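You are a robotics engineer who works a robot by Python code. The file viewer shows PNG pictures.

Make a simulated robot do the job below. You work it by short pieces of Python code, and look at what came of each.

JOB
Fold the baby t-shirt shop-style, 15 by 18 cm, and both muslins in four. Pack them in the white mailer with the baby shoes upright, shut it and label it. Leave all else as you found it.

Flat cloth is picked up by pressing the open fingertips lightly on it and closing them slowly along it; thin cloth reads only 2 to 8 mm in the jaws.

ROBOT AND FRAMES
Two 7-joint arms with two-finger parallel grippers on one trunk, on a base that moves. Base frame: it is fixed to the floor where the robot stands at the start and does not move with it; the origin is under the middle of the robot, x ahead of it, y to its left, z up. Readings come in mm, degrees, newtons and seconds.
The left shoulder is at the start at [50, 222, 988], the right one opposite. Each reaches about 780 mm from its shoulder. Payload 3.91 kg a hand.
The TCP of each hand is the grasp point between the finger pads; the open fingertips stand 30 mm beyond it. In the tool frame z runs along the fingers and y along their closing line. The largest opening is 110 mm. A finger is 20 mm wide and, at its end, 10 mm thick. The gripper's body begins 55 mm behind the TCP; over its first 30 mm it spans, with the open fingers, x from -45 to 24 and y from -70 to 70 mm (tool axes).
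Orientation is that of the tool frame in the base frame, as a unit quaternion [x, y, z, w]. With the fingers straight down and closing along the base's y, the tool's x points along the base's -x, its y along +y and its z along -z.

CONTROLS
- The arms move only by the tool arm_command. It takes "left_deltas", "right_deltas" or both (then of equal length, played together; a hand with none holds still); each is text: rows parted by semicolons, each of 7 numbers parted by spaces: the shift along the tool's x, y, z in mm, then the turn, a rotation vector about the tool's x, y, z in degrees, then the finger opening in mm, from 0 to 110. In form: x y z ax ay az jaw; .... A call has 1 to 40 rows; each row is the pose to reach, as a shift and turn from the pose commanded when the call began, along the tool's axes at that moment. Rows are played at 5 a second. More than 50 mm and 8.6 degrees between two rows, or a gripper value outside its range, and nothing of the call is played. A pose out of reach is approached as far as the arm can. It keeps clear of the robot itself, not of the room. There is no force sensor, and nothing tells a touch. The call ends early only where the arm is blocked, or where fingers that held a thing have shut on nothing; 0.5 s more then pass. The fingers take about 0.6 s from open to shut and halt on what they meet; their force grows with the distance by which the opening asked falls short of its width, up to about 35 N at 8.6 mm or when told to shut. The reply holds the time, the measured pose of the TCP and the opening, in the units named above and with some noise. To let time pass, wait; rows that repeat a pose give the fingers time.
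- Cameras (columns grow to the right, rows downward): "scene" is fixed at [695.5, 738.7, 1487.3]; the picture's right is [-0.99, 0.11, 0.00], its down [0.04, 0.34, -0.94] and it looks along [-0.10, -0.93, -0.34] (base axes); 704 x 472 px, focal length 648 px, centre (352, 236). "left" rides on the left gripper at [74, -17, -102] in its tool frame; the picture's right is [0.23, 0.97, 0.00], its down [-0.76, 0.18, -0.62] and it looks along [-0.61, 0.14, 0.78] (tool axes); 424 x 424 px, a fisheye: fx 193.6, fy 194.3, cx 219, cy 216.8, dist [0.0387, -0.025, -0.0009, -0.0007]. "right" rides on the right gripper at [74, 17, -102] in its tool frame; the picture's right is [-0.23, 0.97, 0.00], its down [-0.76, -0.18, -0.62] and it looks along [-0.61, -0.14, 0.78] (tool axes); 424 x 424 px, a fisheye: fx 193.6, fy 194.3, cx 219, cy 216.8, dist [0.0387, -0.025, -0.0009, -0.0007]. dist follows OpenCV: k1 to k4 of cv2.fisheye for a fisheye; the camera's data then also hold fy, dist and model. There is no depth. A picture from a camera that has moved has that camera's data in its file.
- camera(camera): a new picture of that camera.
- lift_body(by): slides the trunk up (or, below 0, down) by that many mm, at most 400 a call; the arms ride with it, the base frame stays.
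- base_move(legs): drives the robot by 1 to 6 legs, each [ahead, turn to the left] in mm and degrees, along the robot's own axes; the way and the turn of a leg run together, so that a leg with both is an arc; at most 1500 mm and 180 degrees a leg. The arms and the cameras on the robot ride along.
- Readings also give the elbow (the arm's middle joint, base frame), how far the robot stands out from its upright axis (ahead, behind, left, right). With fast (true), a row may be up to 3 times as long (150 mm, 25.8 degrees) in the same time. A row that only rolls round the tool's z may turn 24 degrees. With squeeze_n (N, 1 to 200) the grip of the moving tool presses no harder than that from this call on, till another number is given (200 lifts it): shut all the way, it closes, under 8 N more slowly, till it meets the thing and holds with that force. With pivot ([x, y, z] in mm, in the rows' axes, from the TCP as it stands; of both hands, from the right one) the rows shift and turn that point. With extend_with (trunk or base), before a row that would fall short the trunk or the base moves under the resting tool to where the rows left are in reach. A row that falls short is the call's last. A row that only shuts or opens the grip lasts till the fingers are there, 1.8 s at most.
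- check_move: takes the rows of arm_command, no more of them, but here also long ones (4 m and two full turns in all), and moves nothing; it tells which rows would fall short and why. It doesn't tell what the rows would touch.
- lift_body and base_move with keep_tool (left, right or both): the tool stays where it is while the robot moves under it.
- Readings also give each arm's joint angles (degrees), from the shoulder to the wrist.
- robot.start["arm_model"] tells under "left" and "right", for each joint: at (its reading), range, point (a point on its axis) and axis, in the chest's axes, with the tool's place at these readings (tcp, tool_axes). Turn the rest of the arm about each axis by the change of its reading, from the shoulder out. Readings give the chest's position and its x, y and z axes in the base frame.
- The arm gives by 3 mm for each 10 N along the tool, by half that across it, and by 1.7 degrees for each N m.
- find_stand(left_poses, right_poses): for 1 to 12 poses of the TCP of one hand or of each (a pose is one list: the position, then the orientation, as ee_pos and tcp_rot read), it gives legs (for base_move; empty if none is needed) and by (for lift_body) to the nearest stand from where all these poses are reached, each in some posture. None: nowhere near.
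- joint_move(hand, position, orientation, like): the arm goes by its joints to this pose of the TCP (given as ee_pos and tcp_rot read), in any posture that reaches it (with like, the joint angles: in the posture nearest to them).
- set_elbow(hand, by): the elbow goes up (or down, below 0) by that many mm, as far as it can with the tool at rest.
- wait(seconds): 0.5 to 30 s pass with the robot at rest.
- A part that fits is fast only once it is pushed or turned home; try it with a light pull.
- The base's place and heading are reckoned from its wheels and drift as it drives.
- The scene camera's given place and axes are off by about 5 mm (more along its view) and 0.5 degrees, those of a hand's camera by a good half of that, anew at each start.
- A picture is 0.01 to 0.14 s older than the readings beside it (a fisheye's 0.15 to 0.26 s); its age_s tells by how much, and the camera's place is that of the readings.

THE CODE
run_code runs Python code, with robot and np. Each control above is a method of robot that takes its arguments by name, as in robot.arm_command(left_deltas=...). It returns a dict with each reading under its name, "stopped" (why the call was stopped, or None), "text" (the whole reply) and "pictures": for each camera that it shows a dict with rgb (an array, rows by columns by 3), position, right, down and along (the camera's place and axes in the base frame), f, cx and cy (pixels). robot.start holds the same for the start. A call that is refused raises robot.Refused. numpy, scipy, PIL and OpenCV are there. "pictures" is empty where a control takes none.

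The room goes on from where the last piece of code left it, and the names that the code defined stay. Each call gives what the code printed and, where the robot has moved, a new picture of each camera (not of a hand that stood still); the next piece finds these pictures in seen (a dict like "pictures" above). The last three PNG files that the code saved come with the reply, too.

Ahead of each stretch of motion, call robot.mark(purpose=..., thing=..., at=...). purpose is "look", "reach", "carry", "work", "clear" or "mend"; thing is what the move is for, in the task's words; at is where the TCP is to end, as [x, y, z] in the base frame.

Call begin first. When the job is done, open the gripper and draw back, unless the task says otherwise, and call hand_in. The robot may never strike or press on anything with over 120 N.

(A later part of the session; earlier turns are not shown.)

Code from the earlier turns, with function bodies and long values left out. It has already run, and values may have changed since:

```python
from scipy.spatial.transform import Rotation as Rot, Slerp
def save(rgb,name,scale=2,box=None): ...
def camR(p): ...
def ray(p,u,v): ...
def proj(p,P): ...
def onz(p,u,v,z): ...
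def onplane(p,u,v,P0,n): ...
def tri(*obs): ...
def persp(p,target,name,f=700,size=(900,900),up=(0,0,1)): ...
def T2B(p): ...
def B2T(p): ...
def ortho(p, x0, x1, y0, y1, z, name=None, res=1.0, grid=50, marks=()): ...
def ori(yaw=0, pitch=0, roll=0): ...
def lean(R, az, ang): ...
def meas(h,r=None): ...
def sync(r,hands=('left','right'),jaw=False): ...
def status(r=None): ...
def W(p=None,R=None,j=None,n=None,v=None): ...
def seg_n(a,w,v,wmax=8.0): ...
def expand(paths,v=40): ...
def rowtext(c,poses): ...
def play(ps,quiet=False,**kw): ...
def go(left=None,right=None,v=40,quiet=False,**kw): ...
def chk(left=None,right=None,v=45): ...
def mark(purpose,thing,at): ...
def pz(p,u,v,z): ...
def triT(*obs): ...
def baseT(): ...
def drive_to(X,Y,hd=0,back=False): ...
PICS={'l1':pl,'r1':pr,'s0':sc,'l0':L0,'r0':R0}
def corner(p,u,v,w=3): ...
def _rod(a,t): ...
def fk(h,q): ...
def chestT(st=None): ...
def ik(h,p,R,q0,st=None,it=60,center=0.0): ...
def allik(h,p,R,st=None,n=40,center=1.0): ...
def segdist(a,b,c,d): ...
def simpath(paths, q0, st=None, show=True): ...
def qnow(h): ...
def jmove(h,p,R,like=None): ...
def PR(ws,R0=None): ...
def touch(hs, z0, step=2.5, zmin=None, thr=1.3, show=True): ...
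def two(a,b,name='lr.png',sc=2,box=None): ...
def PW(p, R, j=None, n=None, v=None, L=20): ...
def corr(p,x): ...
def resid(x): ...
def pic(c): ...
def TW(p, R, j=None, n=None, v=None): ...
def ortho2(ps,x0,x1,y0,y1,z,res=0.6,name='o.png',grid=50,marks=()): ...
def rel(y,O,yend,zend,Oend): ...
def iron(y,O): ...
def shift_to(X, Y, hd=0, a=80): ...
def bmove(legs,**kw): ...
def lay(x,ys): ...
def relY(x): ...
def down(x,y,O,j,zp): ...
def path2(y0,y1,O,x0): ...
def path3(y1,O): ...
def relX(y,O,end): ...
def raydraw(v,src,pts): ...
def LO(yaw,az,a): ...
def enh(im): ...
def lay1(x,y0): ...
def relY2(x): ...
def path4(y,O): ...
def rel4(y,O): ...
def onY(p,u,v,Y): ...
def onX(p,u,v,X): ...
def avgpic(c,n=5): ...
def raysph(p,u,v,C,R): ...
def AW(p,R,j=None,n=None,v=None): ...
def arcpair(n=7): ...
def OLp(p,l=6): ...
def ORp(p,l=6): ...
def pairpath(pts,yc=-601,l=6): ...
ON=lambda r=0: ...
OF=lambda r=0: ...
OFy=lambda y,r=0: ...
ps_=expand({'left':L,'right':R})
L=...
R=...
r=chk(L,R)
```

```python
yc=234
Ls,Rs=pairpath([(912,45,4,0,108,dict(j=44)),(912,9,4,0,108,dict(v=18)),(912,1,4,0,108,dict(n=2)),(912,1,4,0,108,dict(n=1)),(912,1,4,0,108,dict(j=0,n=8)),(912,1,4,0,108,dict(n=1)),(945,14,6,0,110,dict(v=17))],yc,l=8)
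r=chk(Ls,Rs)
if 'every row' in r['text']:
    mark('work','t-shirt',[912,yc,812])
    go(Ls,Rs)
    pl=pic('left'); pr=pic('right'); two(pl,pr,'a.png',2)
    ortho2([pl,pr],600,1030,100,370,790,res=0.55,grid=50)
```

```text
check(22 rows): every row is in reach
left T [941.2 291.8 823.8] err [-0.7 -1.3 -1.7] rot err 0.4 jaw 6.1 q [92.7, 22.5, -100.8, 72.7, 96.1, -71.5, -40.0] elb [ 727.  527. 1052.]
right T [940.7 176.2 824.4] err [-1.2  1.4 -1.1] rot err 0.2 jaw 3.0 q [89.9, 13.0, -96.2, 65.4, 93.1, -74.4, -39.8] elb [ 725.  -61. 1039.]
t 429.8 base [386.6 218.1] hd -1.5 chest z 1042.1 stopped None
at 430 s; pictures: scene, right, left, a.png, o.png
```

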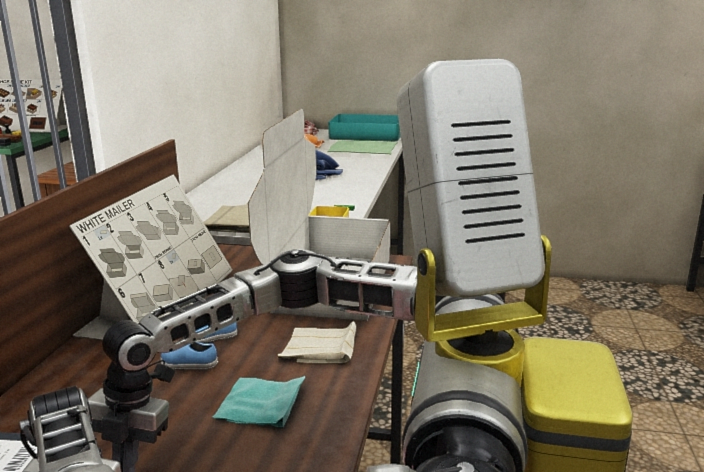

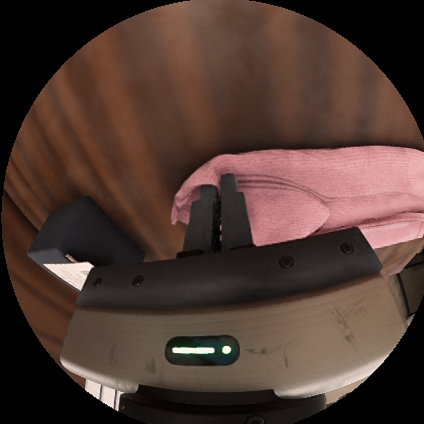

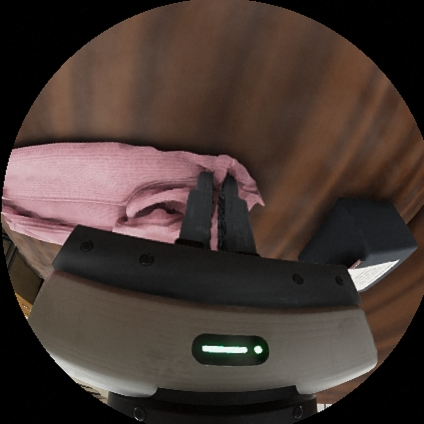

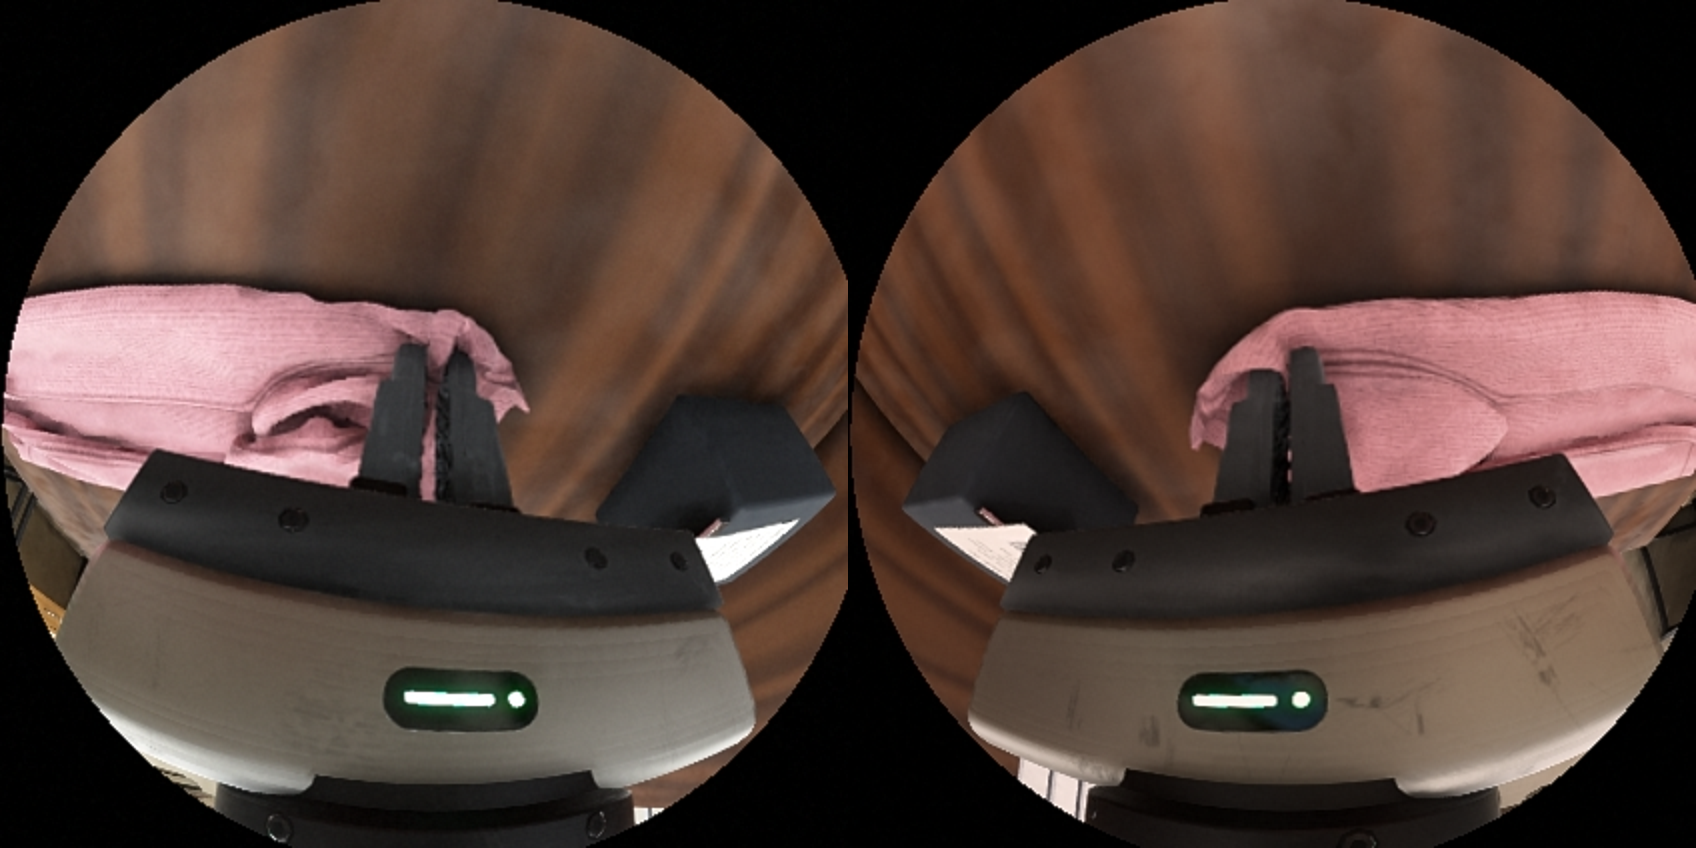

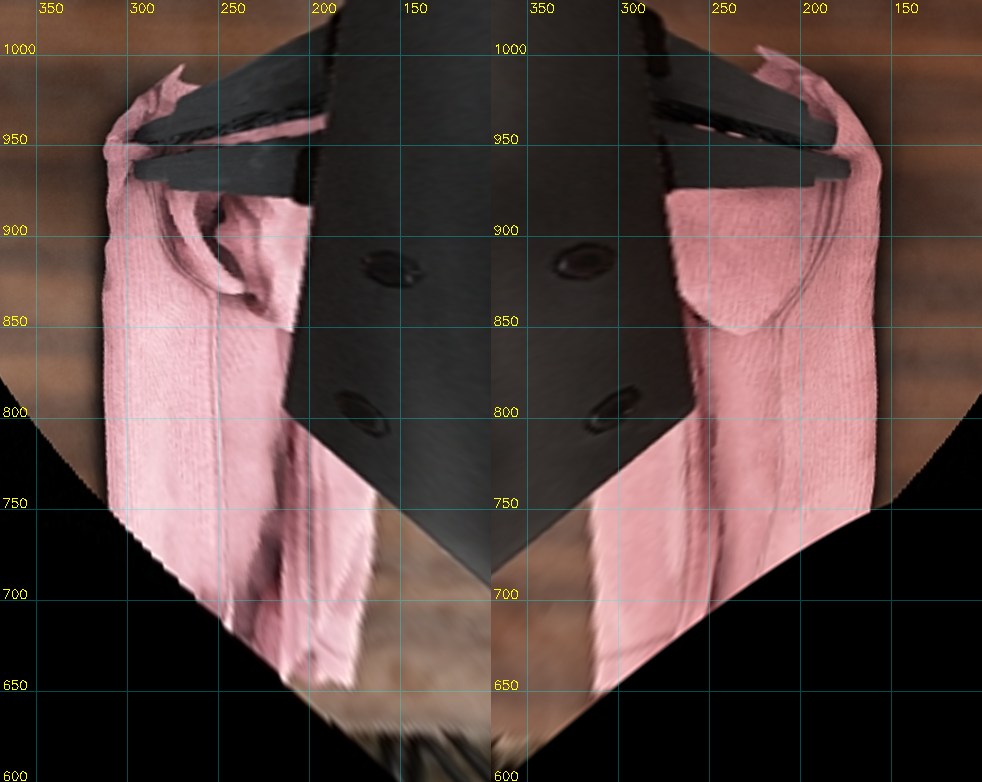

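```python
Ls,Rs=pairpath([(915,70,6,0,111),(845,118,8,0,112),(775,108,14,0,112),(725,66,22,0,112),(706,32,26,0,112)],yc,l=8)
r=chk(Ls,Rs)
if 'every row' in r['text']:
    mark('work','t-shirt',Ls[-1]['p'])
    go(Ls,Rs,v=24)
    pl=pic('left'); pr=pic('right'); two(pl,pr,'a.png',2)
    ortho2([pl,pr],600,900,100,370,800,res=0.45,grid=50)
```

```text
check(9 rows): left hand would fall short: row 9 (row 9: joint 4 at its end (1 is at the shoulder); short by 20.0 mm and 2.0 degrees; the last pose is in reach with the trunk moved by 50.0 mm; with extend_with the robot looks for a place from which the rows are in reach)
at 430 s; pictures: scene
```

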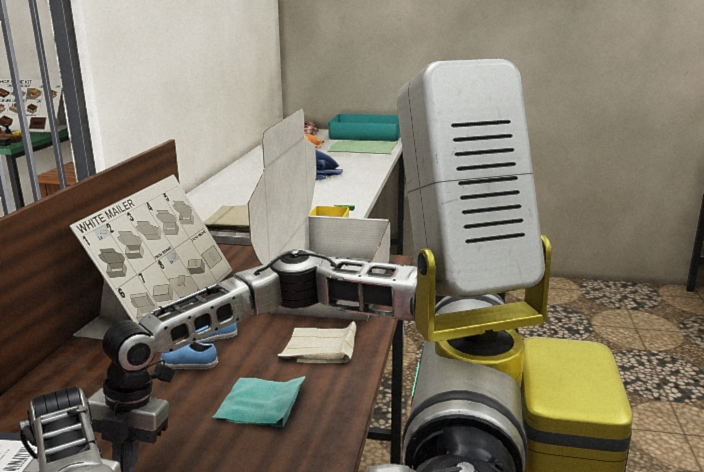

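```python
mark('work','t-shirt',Ls[-1]['p'])
Ls,Rs=pairpath([(920,40,6,0,111),(868,52,7,0,112)],yc,l=8)
go(Ls,Rs,v=26,quiet=True)
r=robot.lift_body(by=65); sync(r); status(r)
Ls,Rs=pairpath([(825,120,9,0,112),(775,108,14,0,112),(725,66,21,0,112),(706,32,24,0,112)],yc,l=8)
r=chk(Ls,Rs)
if 'every row' in r['text']:
    go(Ls,Rs,v=24)
    pl=pic('left'); pr=pic('right'); two(pl,pr,'a.png',2)
    ortho2([pl,pr],600,900,100,370,800,res=0.45,grid=50)
```

```text
left T [864.1 293.5 925.8] err [0. 0. 0.] rot err 0.0 jaw 6.1 q [99.8, 31.7, -101.9, 97.4, 94.6, -72.2, -24.4] elb [ 707.  572. 1149.]
right T [863.8 174.3 926.2] err [0. 0. 0.] rot err 0.0 jaw 3.0 q [96.3, 22.8, -97.3, 91.6, 92.7, -74.8, -23.3] elb [ 710. -109. 1136.]
t 432.7 base [386.6 218.1] hd -1.5 chest z 1107.6 stopped None
check(6 rows): every row is in reach
left T [693.9 293.8 842.1] err [ 0.  -0.4  1. ] rot err 0.2 jaw 4.2 q [90.3, 33.4, -116.2, 141.6, 43.1, -77.1, 27.5] elb [ 705.  581. 1100.]
right T [693.8 173.6 841.4] err [-0.1 -0.2  0.3] rot err 0.1 jaw 3.0 q [88.7, 23.7, -112.5, 135.8, 46.4, -78.3, 27.7] elb [ 710. -114. 1093.]
t 435.2 base [386.6 218.1] hd -1.5 chest z 1107.5 stopped None
at 435 s; pictures: scene, right, left, a.png, o.png
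```

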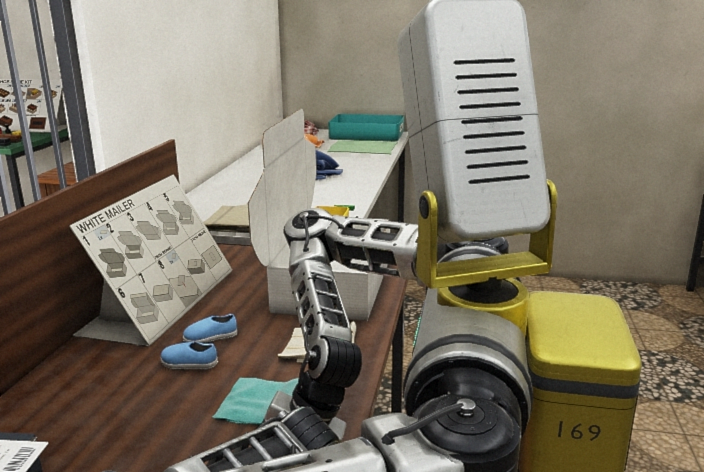

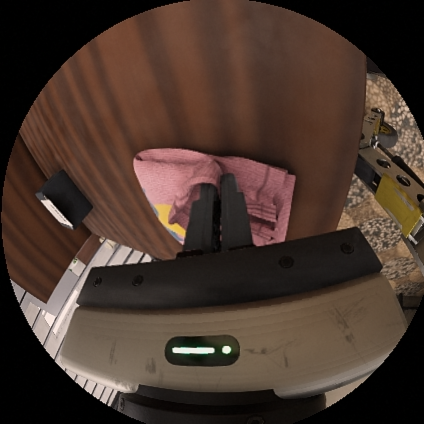

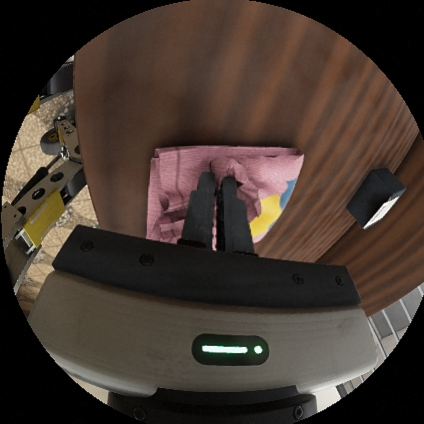

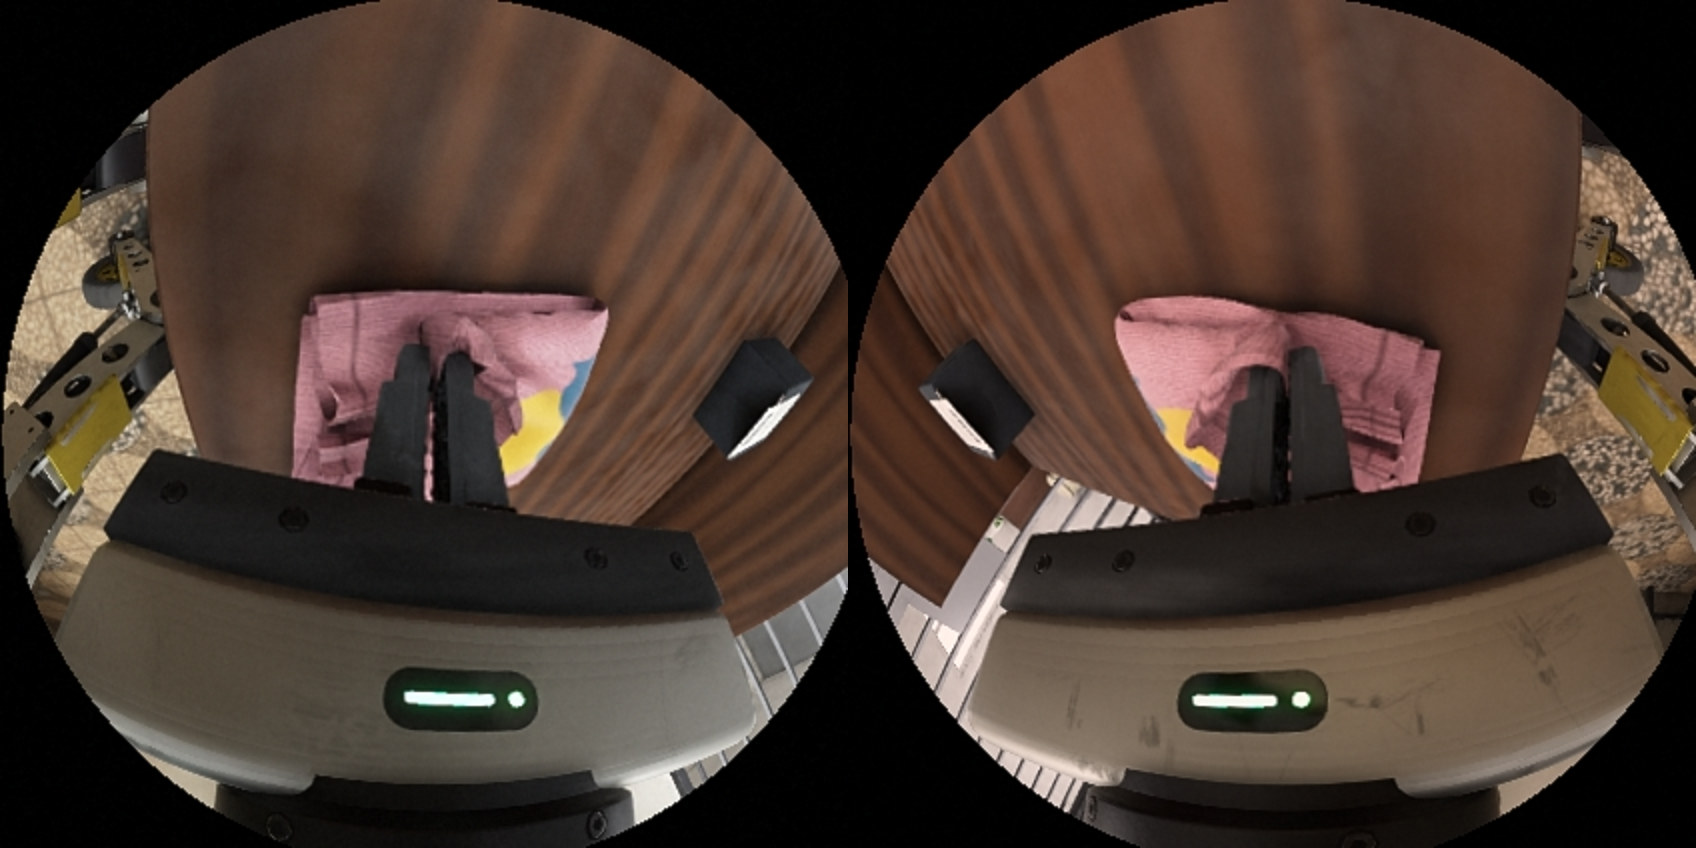

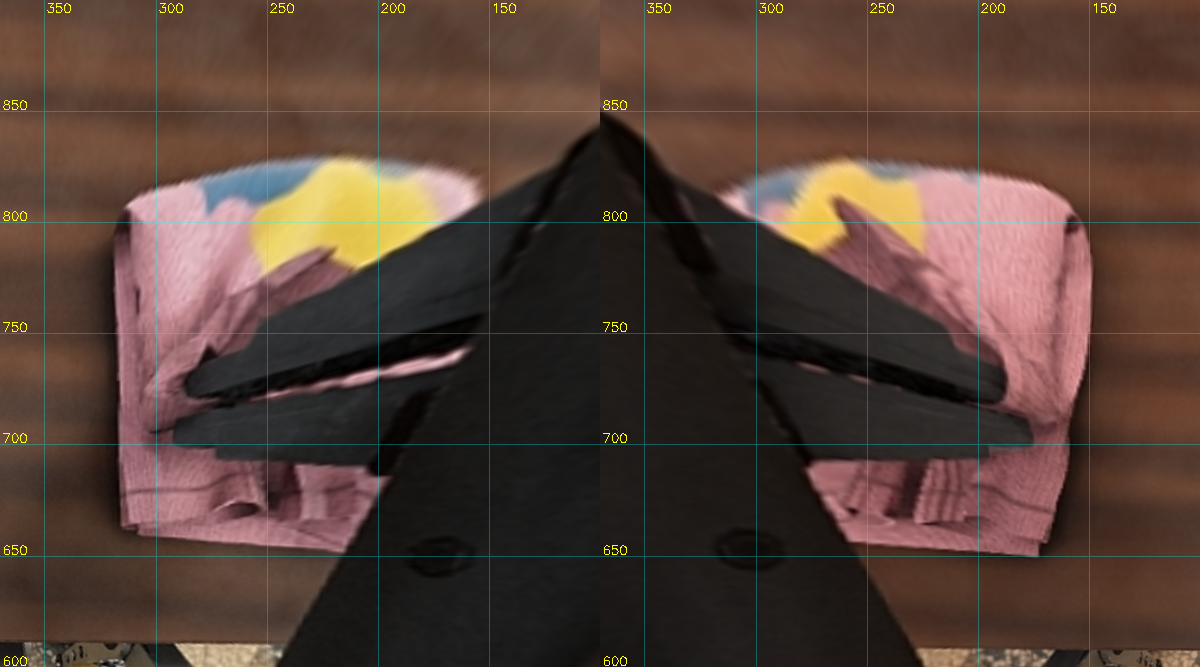

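```python
Ls,Rs=pairpath([(704,22,24,0,112,dict(n=1)),(694,26,14,0,112,dict(j=28,n=2)),(672,24,5,0,110,dict(j=32,n=2)),(650,22,0,0,110,dict(j=32,n=2)),(655,70,0,0,120,dict(j=50)),(720,170,0,0,170,dict(j=90))],yc,l=8)
r=chk(Ls,Rs)
if 'every row' in r['text']:
    mark('work','t-shirt',Ls[3]['p'])
    go(Ls,Rs,v=35)
    pl=avgpic('left',3); pr=avgpic('right',3); PICS['l31']=pl;PICS['r31']=pr
    ortho2([pl,pr],600,900,100,370,800,res=0.4,grid=50)
```

```text
check(12 rows): every row is in reach
left T [719.8 323.4 982.7] err [-0.2  0.3  1. ] rot err 0.3 jaw 89.8 q [109.0, 45.7, -96.8, 126.9, 106.0, -79.4, -8.6] elb [ 658.  633. 1177.]
right T [719.4 144.7 982.1] err [-0.6 -0.1  0.4] rot err 0.1 jaw 89.6 q [103.9, 35.3, -91.4, 122.0, 103.7, -81.7, -4.9] elb [ 675. -167. 1168.]
t 440.7 base [386.6 218.1] hd -1.5 chest z 1107.3 stopped None
at 441 s; pictures: scene, right, left, o.png
```

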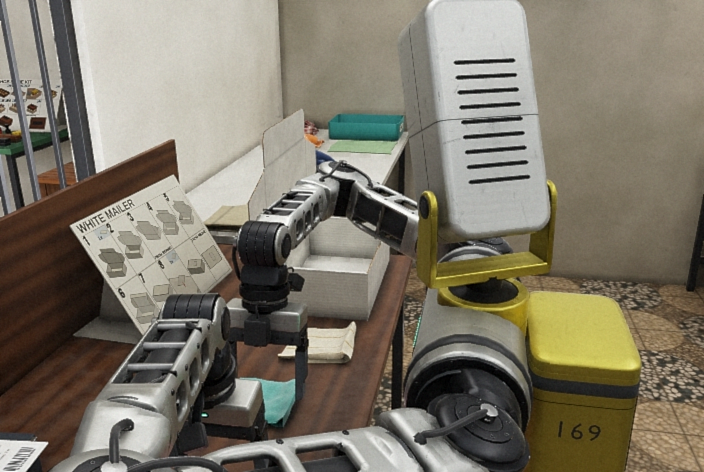

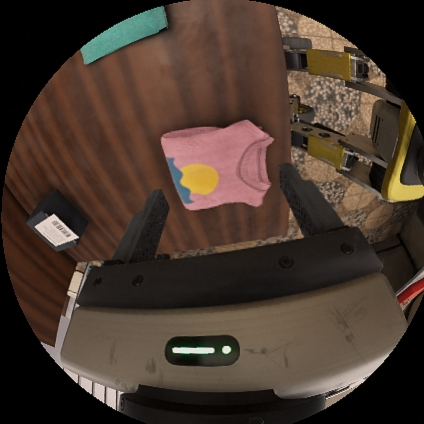

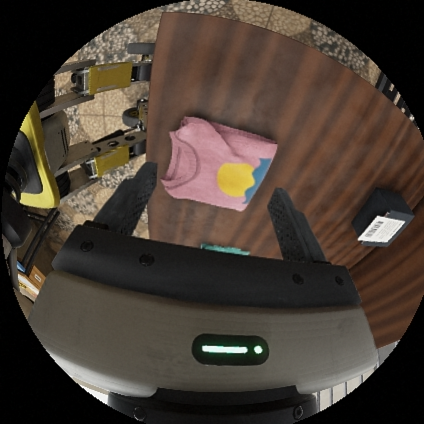

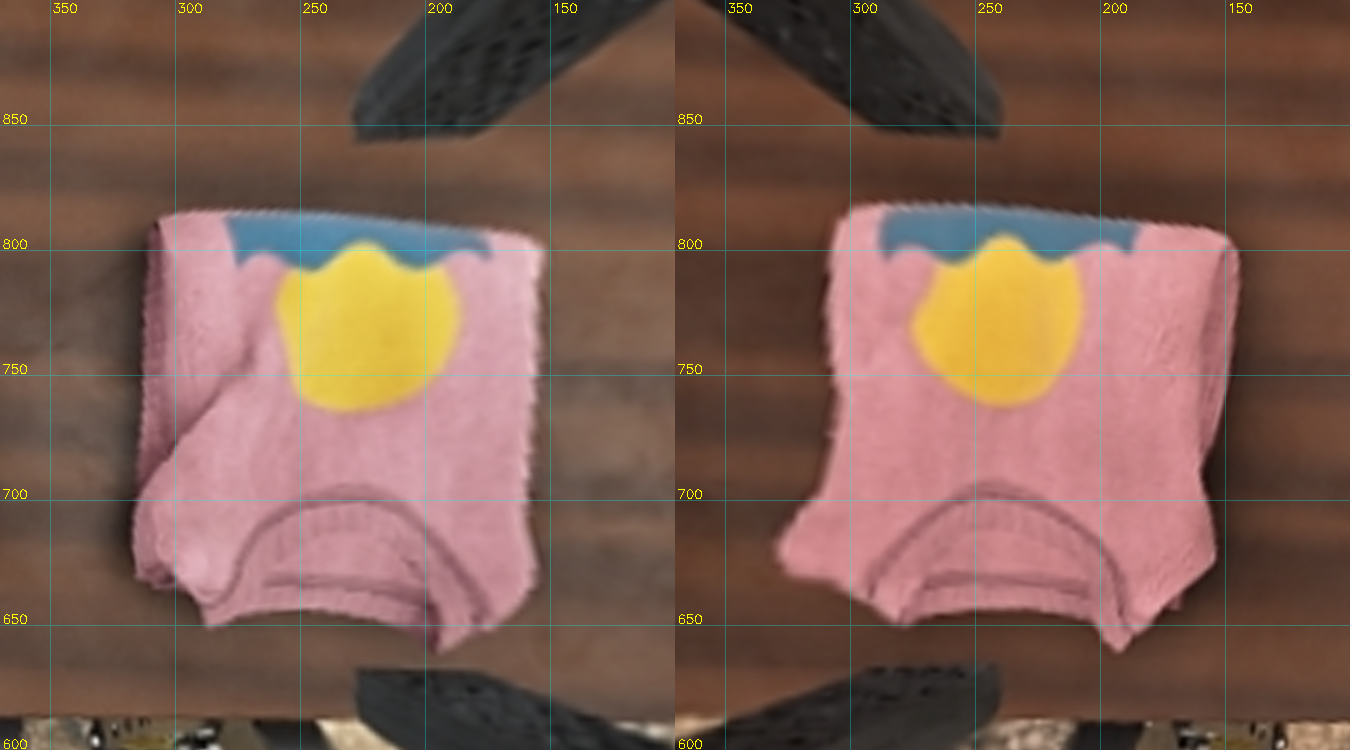

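```python
Ls,Rs=pairpath([(703,50,0,0,110,dict(j=58)),(703,12,0,0,110,dict(v=16)),(703,1,0,0,110,dict(n=3)),(703,1,0,0,110,dict(n=1)),(703,1,0,0,110,dict(j=0,n=11)),(703,1,0,0,110,dict(n=1)),(708,32,0,0,110,dict(v=14))],235,l=8)
r=chk(Ls,Rs)
if 'every row' in r['text']:
    mark('reach','t-shirt',[703,235,812])
    go(Ls,Rs)
    pl=avgpic('left',3); pr=avgpic('right',3)
    v=persp(pl,T2B([715,300,800]),None,f=700,size=(850,800)); v2=persp(pr,T2B([715,170,800]),None,f=700,size=(850,800))
    two(v,v2,'a.png',1)
```

```text
check(25 rows): every row is in reach
left T [708.  294.2 844.4] err [-0.   0.   0.7] rot err 0.2 jaw 9.4 q [92.9, 37.1, -109.4, 126.3, 81.1, -66.5, 1.3] elb [ 696.  597. 1113.]
right T [708.5 175.9 844.5] err [0.5 0.1 0.8] rot err 0.5 jaw 7.8 q [89.0, 27.5, -104.5, 120.8, 80.6, -69.5, 2.9] elb [ 702. -132. 1097.]
t 451.3 base [386.6 218.1] hd -1.5 chest z 1107.0 stopped None
at 452 s; pictures: scene, right, left, a.png
```

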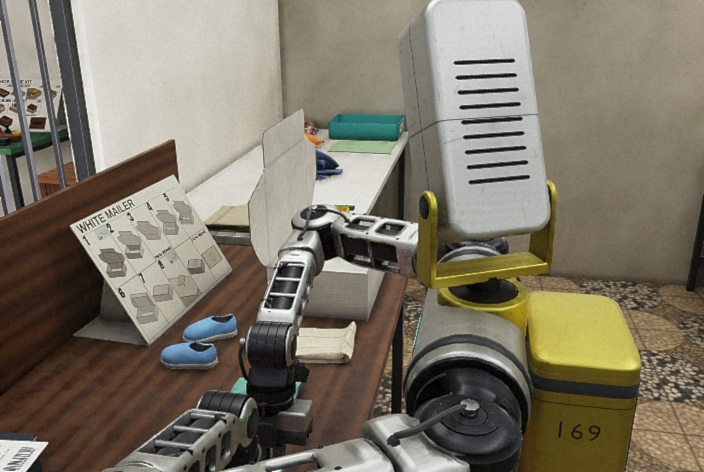

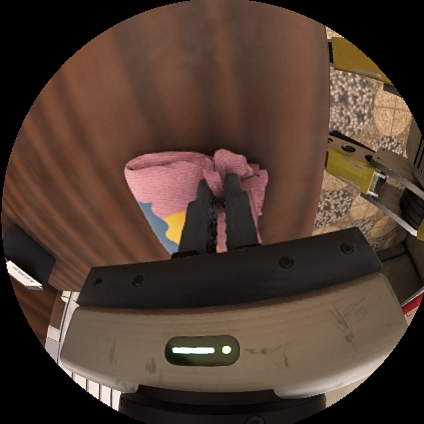

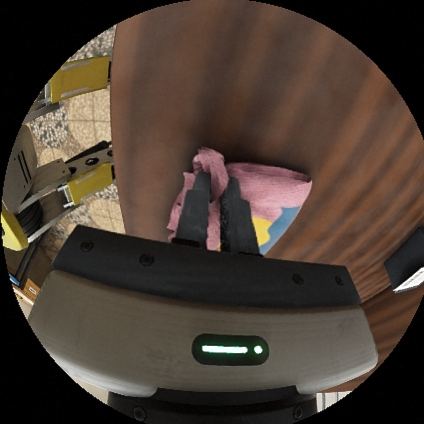

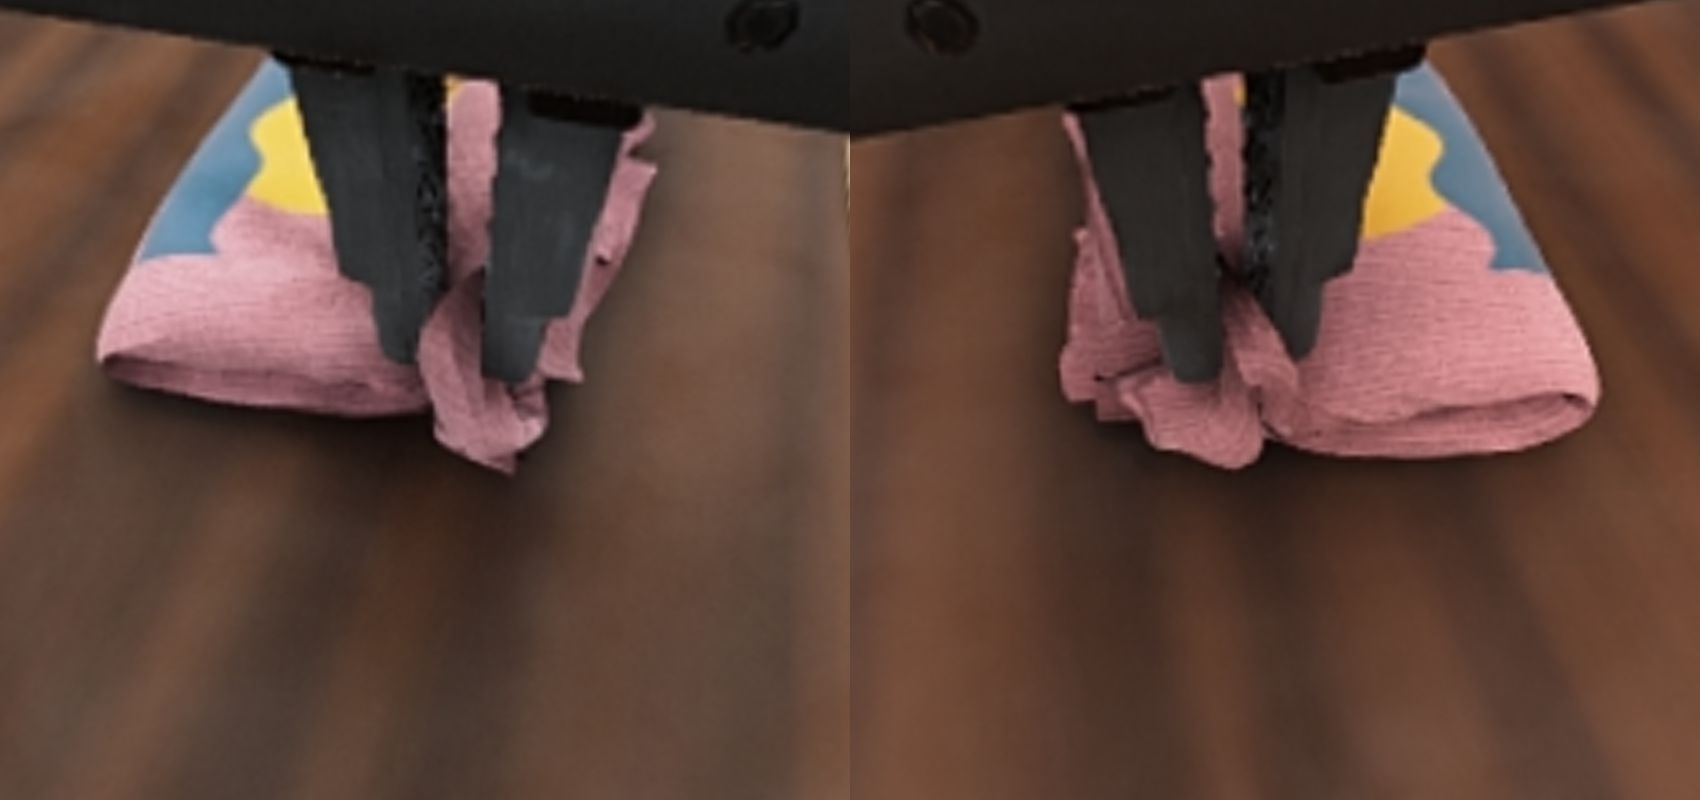

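```python
Ls,Rs=pairpath([(728,68,0,0,111,dict(v=16))],235,l=8)
mark('carry','t-shirt',[772,-600,1050])
go(Ls,Rs)
pl=avgpic('left',3); pr=avgpic('right',3)
v=persp(pl,T2B([725,300,820]),None,f=700,size=(850,800)); v2=persp(pr,T2B([725,170,820]),None,f=700,size=(850,800))
two(v,v2,'a.png',1)
```

```text
left T [728.1 294.2 880.5] err [ 0.1 -0.5  0.8] rot err 0.2 jaw 9.4 q [97.9, 37.5, -106.6, 123.7, 89.3, -68.8, -3.5] elb [ 692.  599. 1135.]
right T [728.4 175.  880.1] err [ 0.4 -0.3  0.4] rot err 0.5 jaw 7.8 q [93.6, 28.0, -101.6, 118.3, 87.9, -71.7, -1.6] elb [ 701. -134. 1120.]
t 452.8 base [386.6 218.1] hd -1.5 chest z 1106.9 stopped None
at 453 s; pictures: scene, right, left, a.png
```

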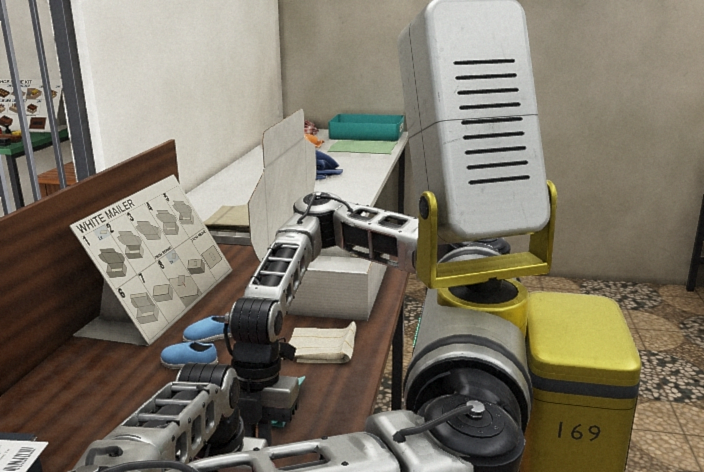

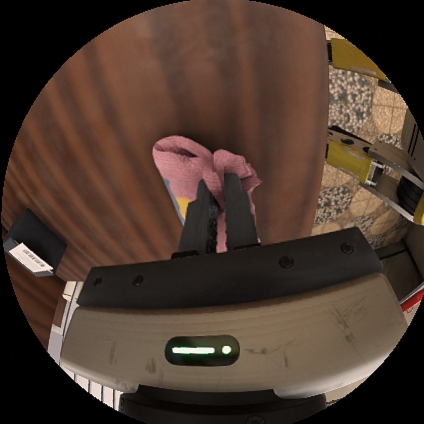

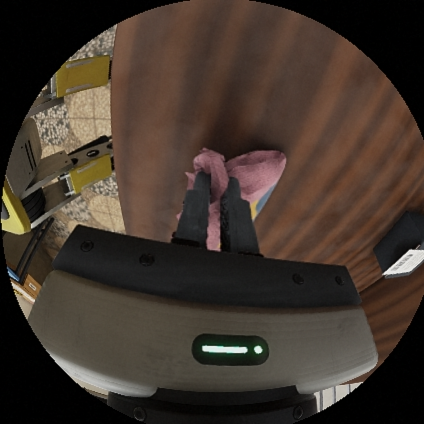

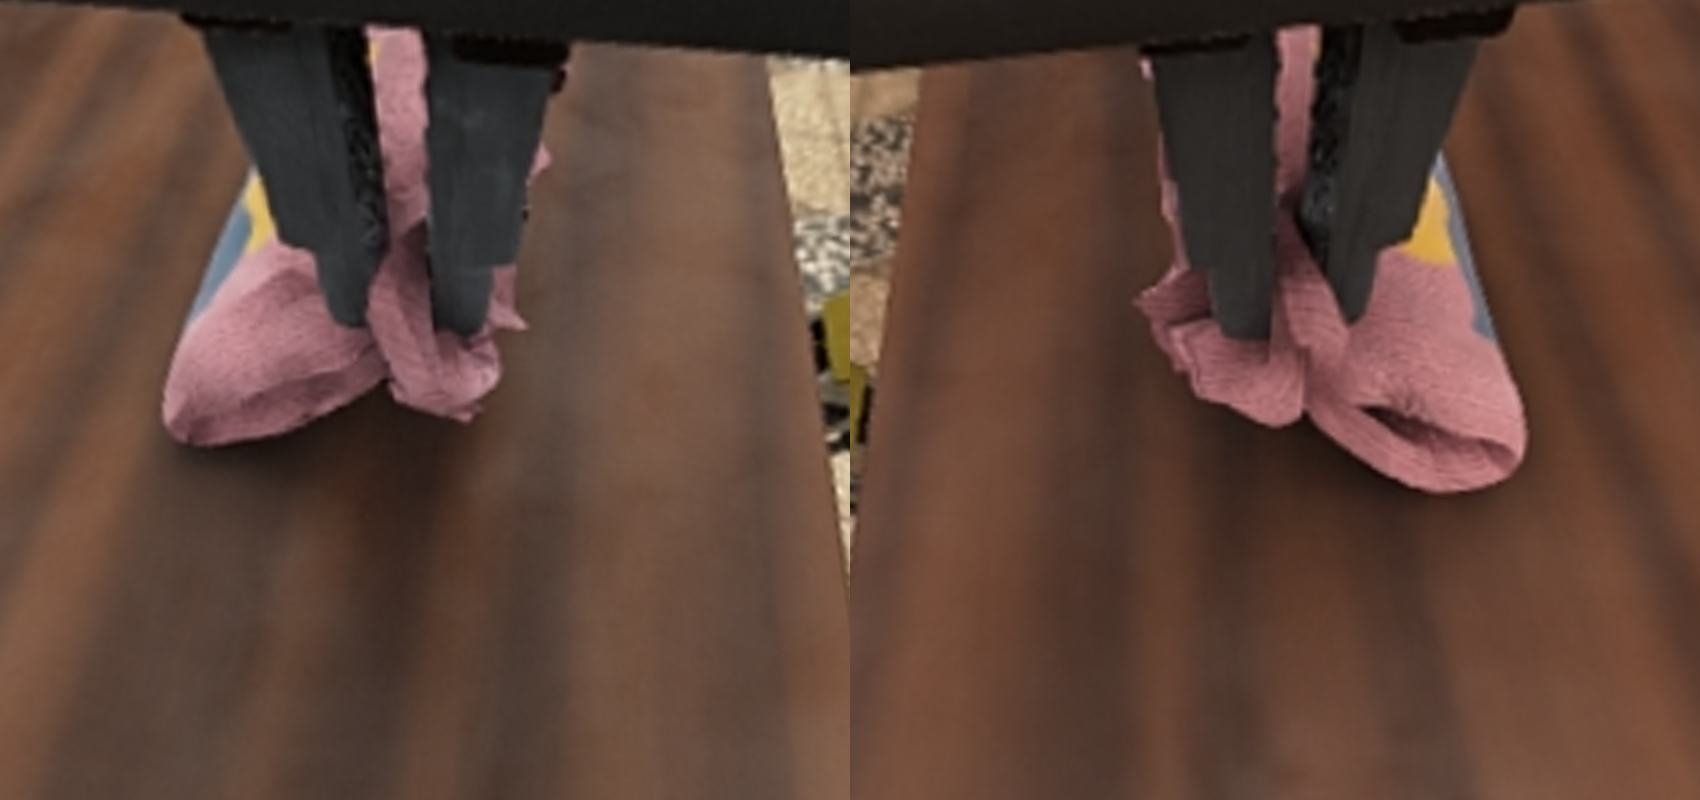

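```python
Ls,Rs=pairpath([(755,125,3,0,111,dict(v=22)),(755,262,6,-22,111,dict(v=35))],235,l=8)
r=chk(Ls,Rs)
if 'every row' in r['text']:
    go(Ls,Rs)
    pl=pic('left'); pr=pic('right'); two(pl,pr,'a.png',2)
    print(shift_to(397,-595,0,200))
```

```text
check(7 rows): every row is in reach
left T [ 751.5  272.8 1074.5] err [-0.4  0.1  1. ] rot err 0.2 jaw 9.4 q [117.4, 33.5, -89.6, 113.3, 112.3, -86.2, -8.1] elb [ 677.  581. 1227.]
right T [ 751.3  153.6 1074.3] err [-0.6  0.3  0.8] rot err 0.2 jaw 7.8 q [112.7, 31.7, -84.7, 111.7, 110.0, -89.5, -9.4] elb [ 671. -151. 1211.]
t 454.7 base [386.6 218.1] hd -1.5 chest z 1108.1 stopped None
[[-200, -87.8539412899847], [815.2478995425927, 0], [200, 89.3539412899847]]
at 455 s; pictures: scene, right, left, a.png
```

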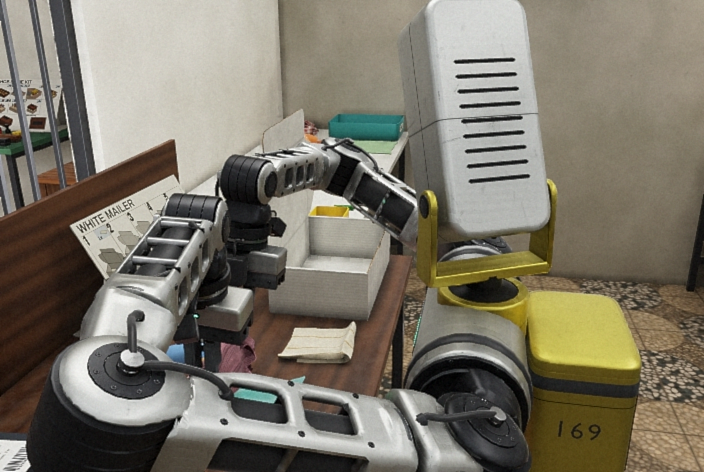

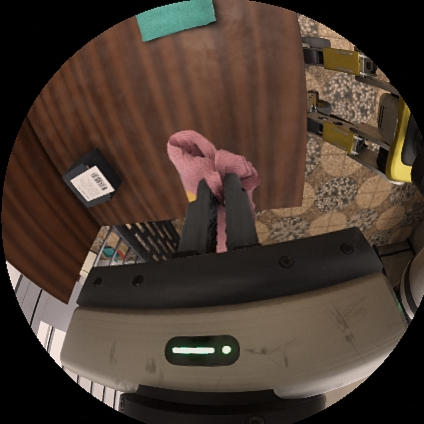

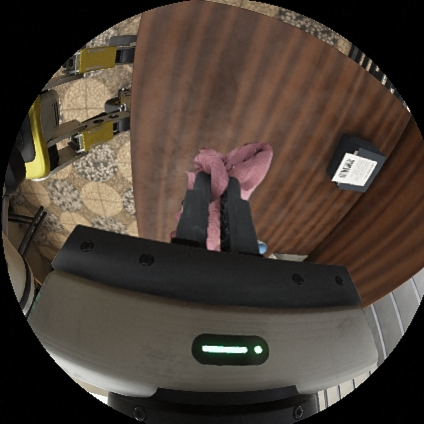

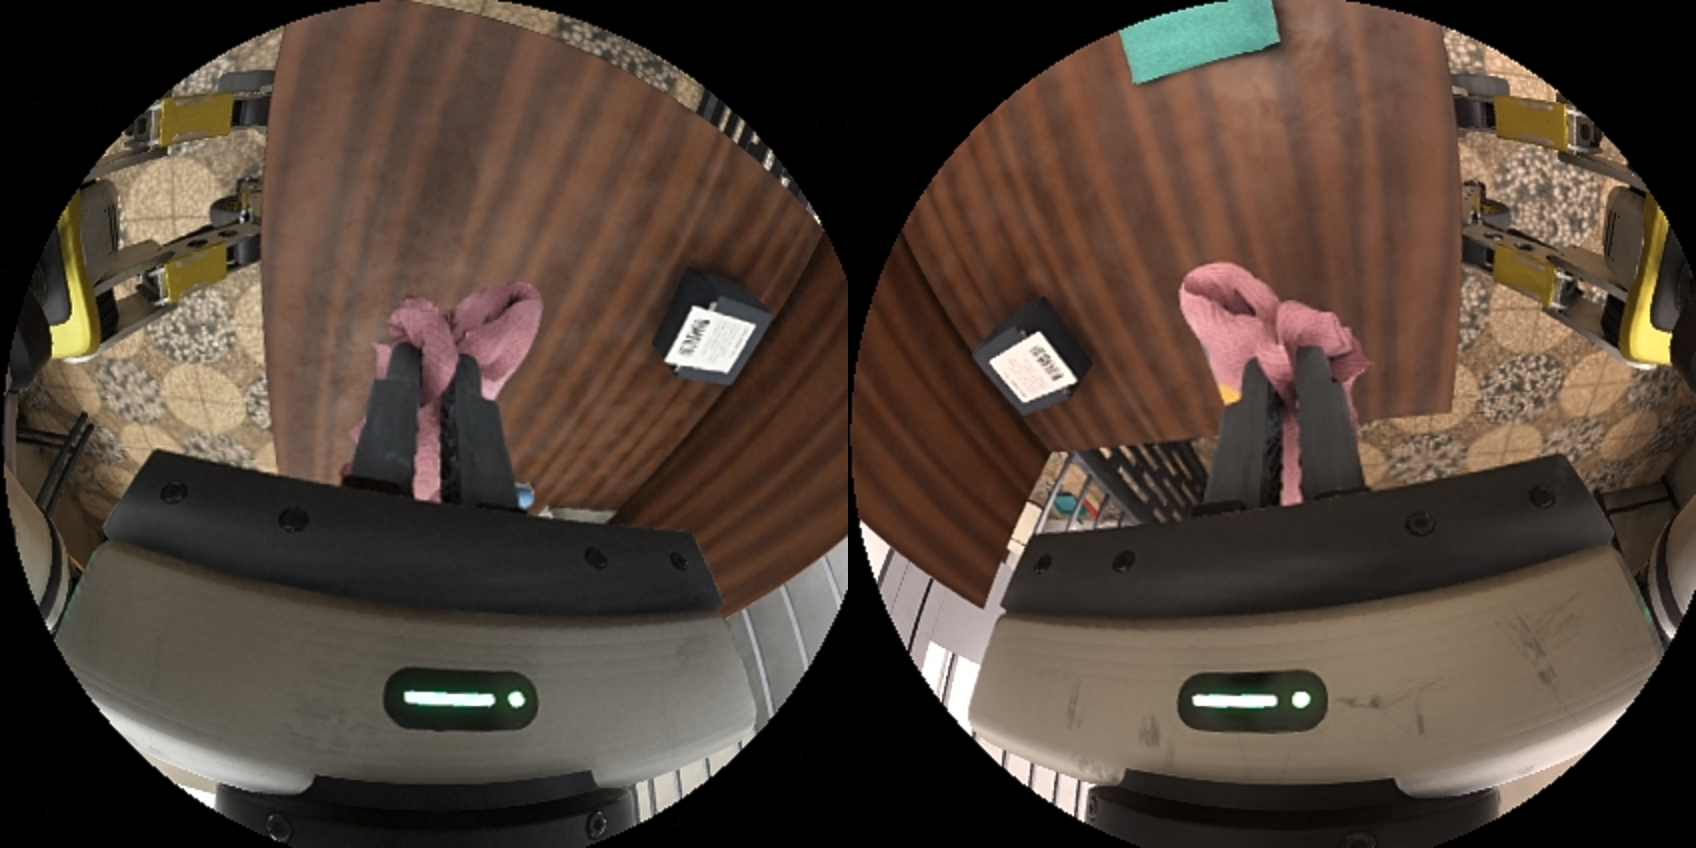

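```python
PICS['l32']=avgpic('left',4); PICS['r32']=avgpic('right',4)
legs=shift_to(395,-575,0,200); print(legs)
r=bmove(legs)
pl=avgpic('left',3); pr=avgpic('right',3)
ortho2([pl,pr],620,960,-830,-370,897,res=0.6,grid=20)
```

```text
[[-200, -87.98187555928615], [795.2272886488023, 0], [200, 89.48187555928615]]
left T [ 745.1 -517.2 1074.1] err [0. 0. 0.] rot err 0.0 jaw 8.3 q [117.2, 33.5, -89.5, 113.4, 112.1, -86.2, -7.8] elb [ 675. -208. 1227.]
right T [ 743.3 -636.7 1073.8] err [0. 0. 0.] rot err 0.0 jaw 7.2 q [112.5, 31.9, -84.6, 112.1, 109.6, -89.4, -9.6] elb [ 660. -940. 1211.]
t 467.7 base [ 380.1 -568.9] hd -2.3 chest z 1108.1 stopped None
at 468 s; pictures: scene, right, left, o.png
```

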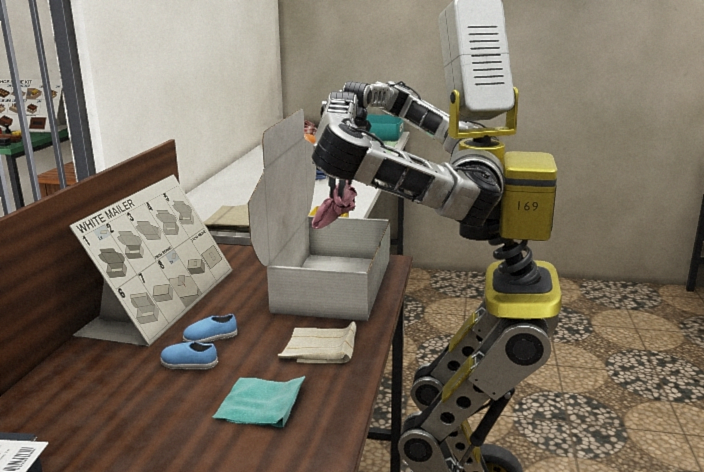

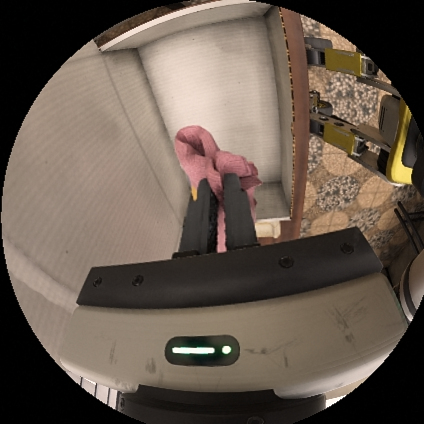

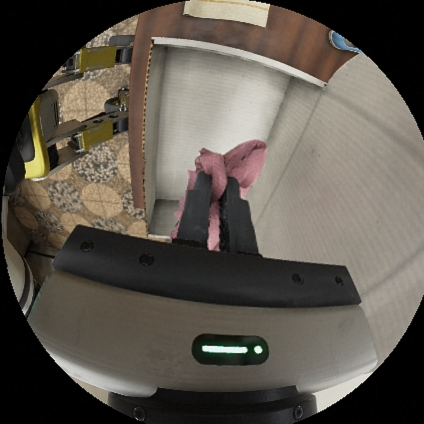

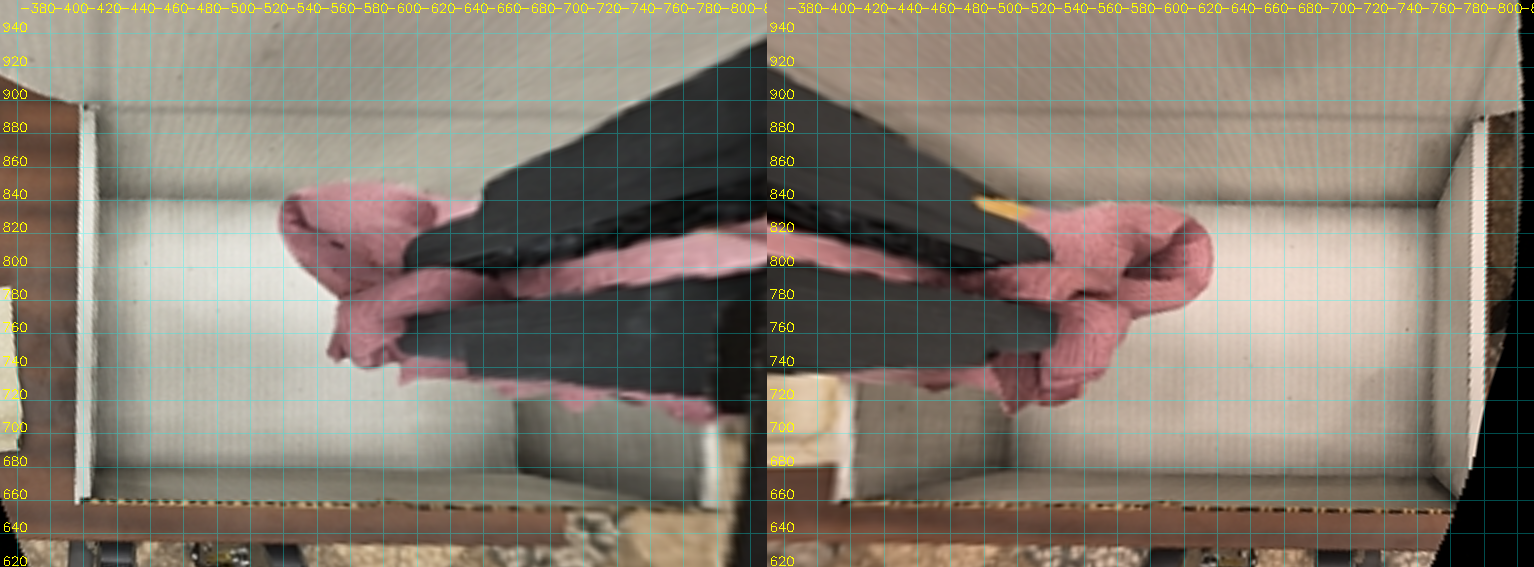

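```python
yc=-609
Ls,Rs=pairpath([(790,170,3,0,111,dict(v=35)),(803,95,2,0,111,dict(v=28)),(798,55,2,0,111,dict(v=20)),(786,28,2,0,111,dict(v=16)),(776,14,0,0,111,dict(v=12))],yc,l=8)
r=chk(Ls,Rs)
if 'every row' in r['text']:
    mark('carry','t-shirt',[776,yc,826])
    go(Ls,Rs)
    pl=avgpic('left',3); pr=avgpic('right',3)
    v=persp(pl,T2B([785,-545,800]),None,f=600,size=(850,800)); v2=persp(pr,T2B([785,-675,800]),None,f=600,size=(850,800))
    two(v,v2,'a.png',1)
    ortho2([pl,pr],650,910,-760,-460,800,res=0.45,grid=50)
```

```text
check(14 rows): every row is in reach
left T [ 777.3 -550.2  828.8] err [ 1.3 -0.9  3.1] rot err 0.3 jaw 8.3 q [90.0, 24.2, -107.5, 104.1, 86.6, -64.9, -7.7] elb [ 722. -253. 1102.]
right T [ 776.6 -668.8  827.5] err [ 0.6 -0.1  1.8] rot err 0.4 jaw 7.4 q [85.6, 35.1, -102.5, 107.7, 84.4, -68.9, -18.9] elb [ 670. -956. 1084.]
t 471.1 base [ 380.2 -568.9] hd -2.3 chest z 1107.9 stopped None
at 472 s; pictures: scene, right, left, a.png, o.png
```

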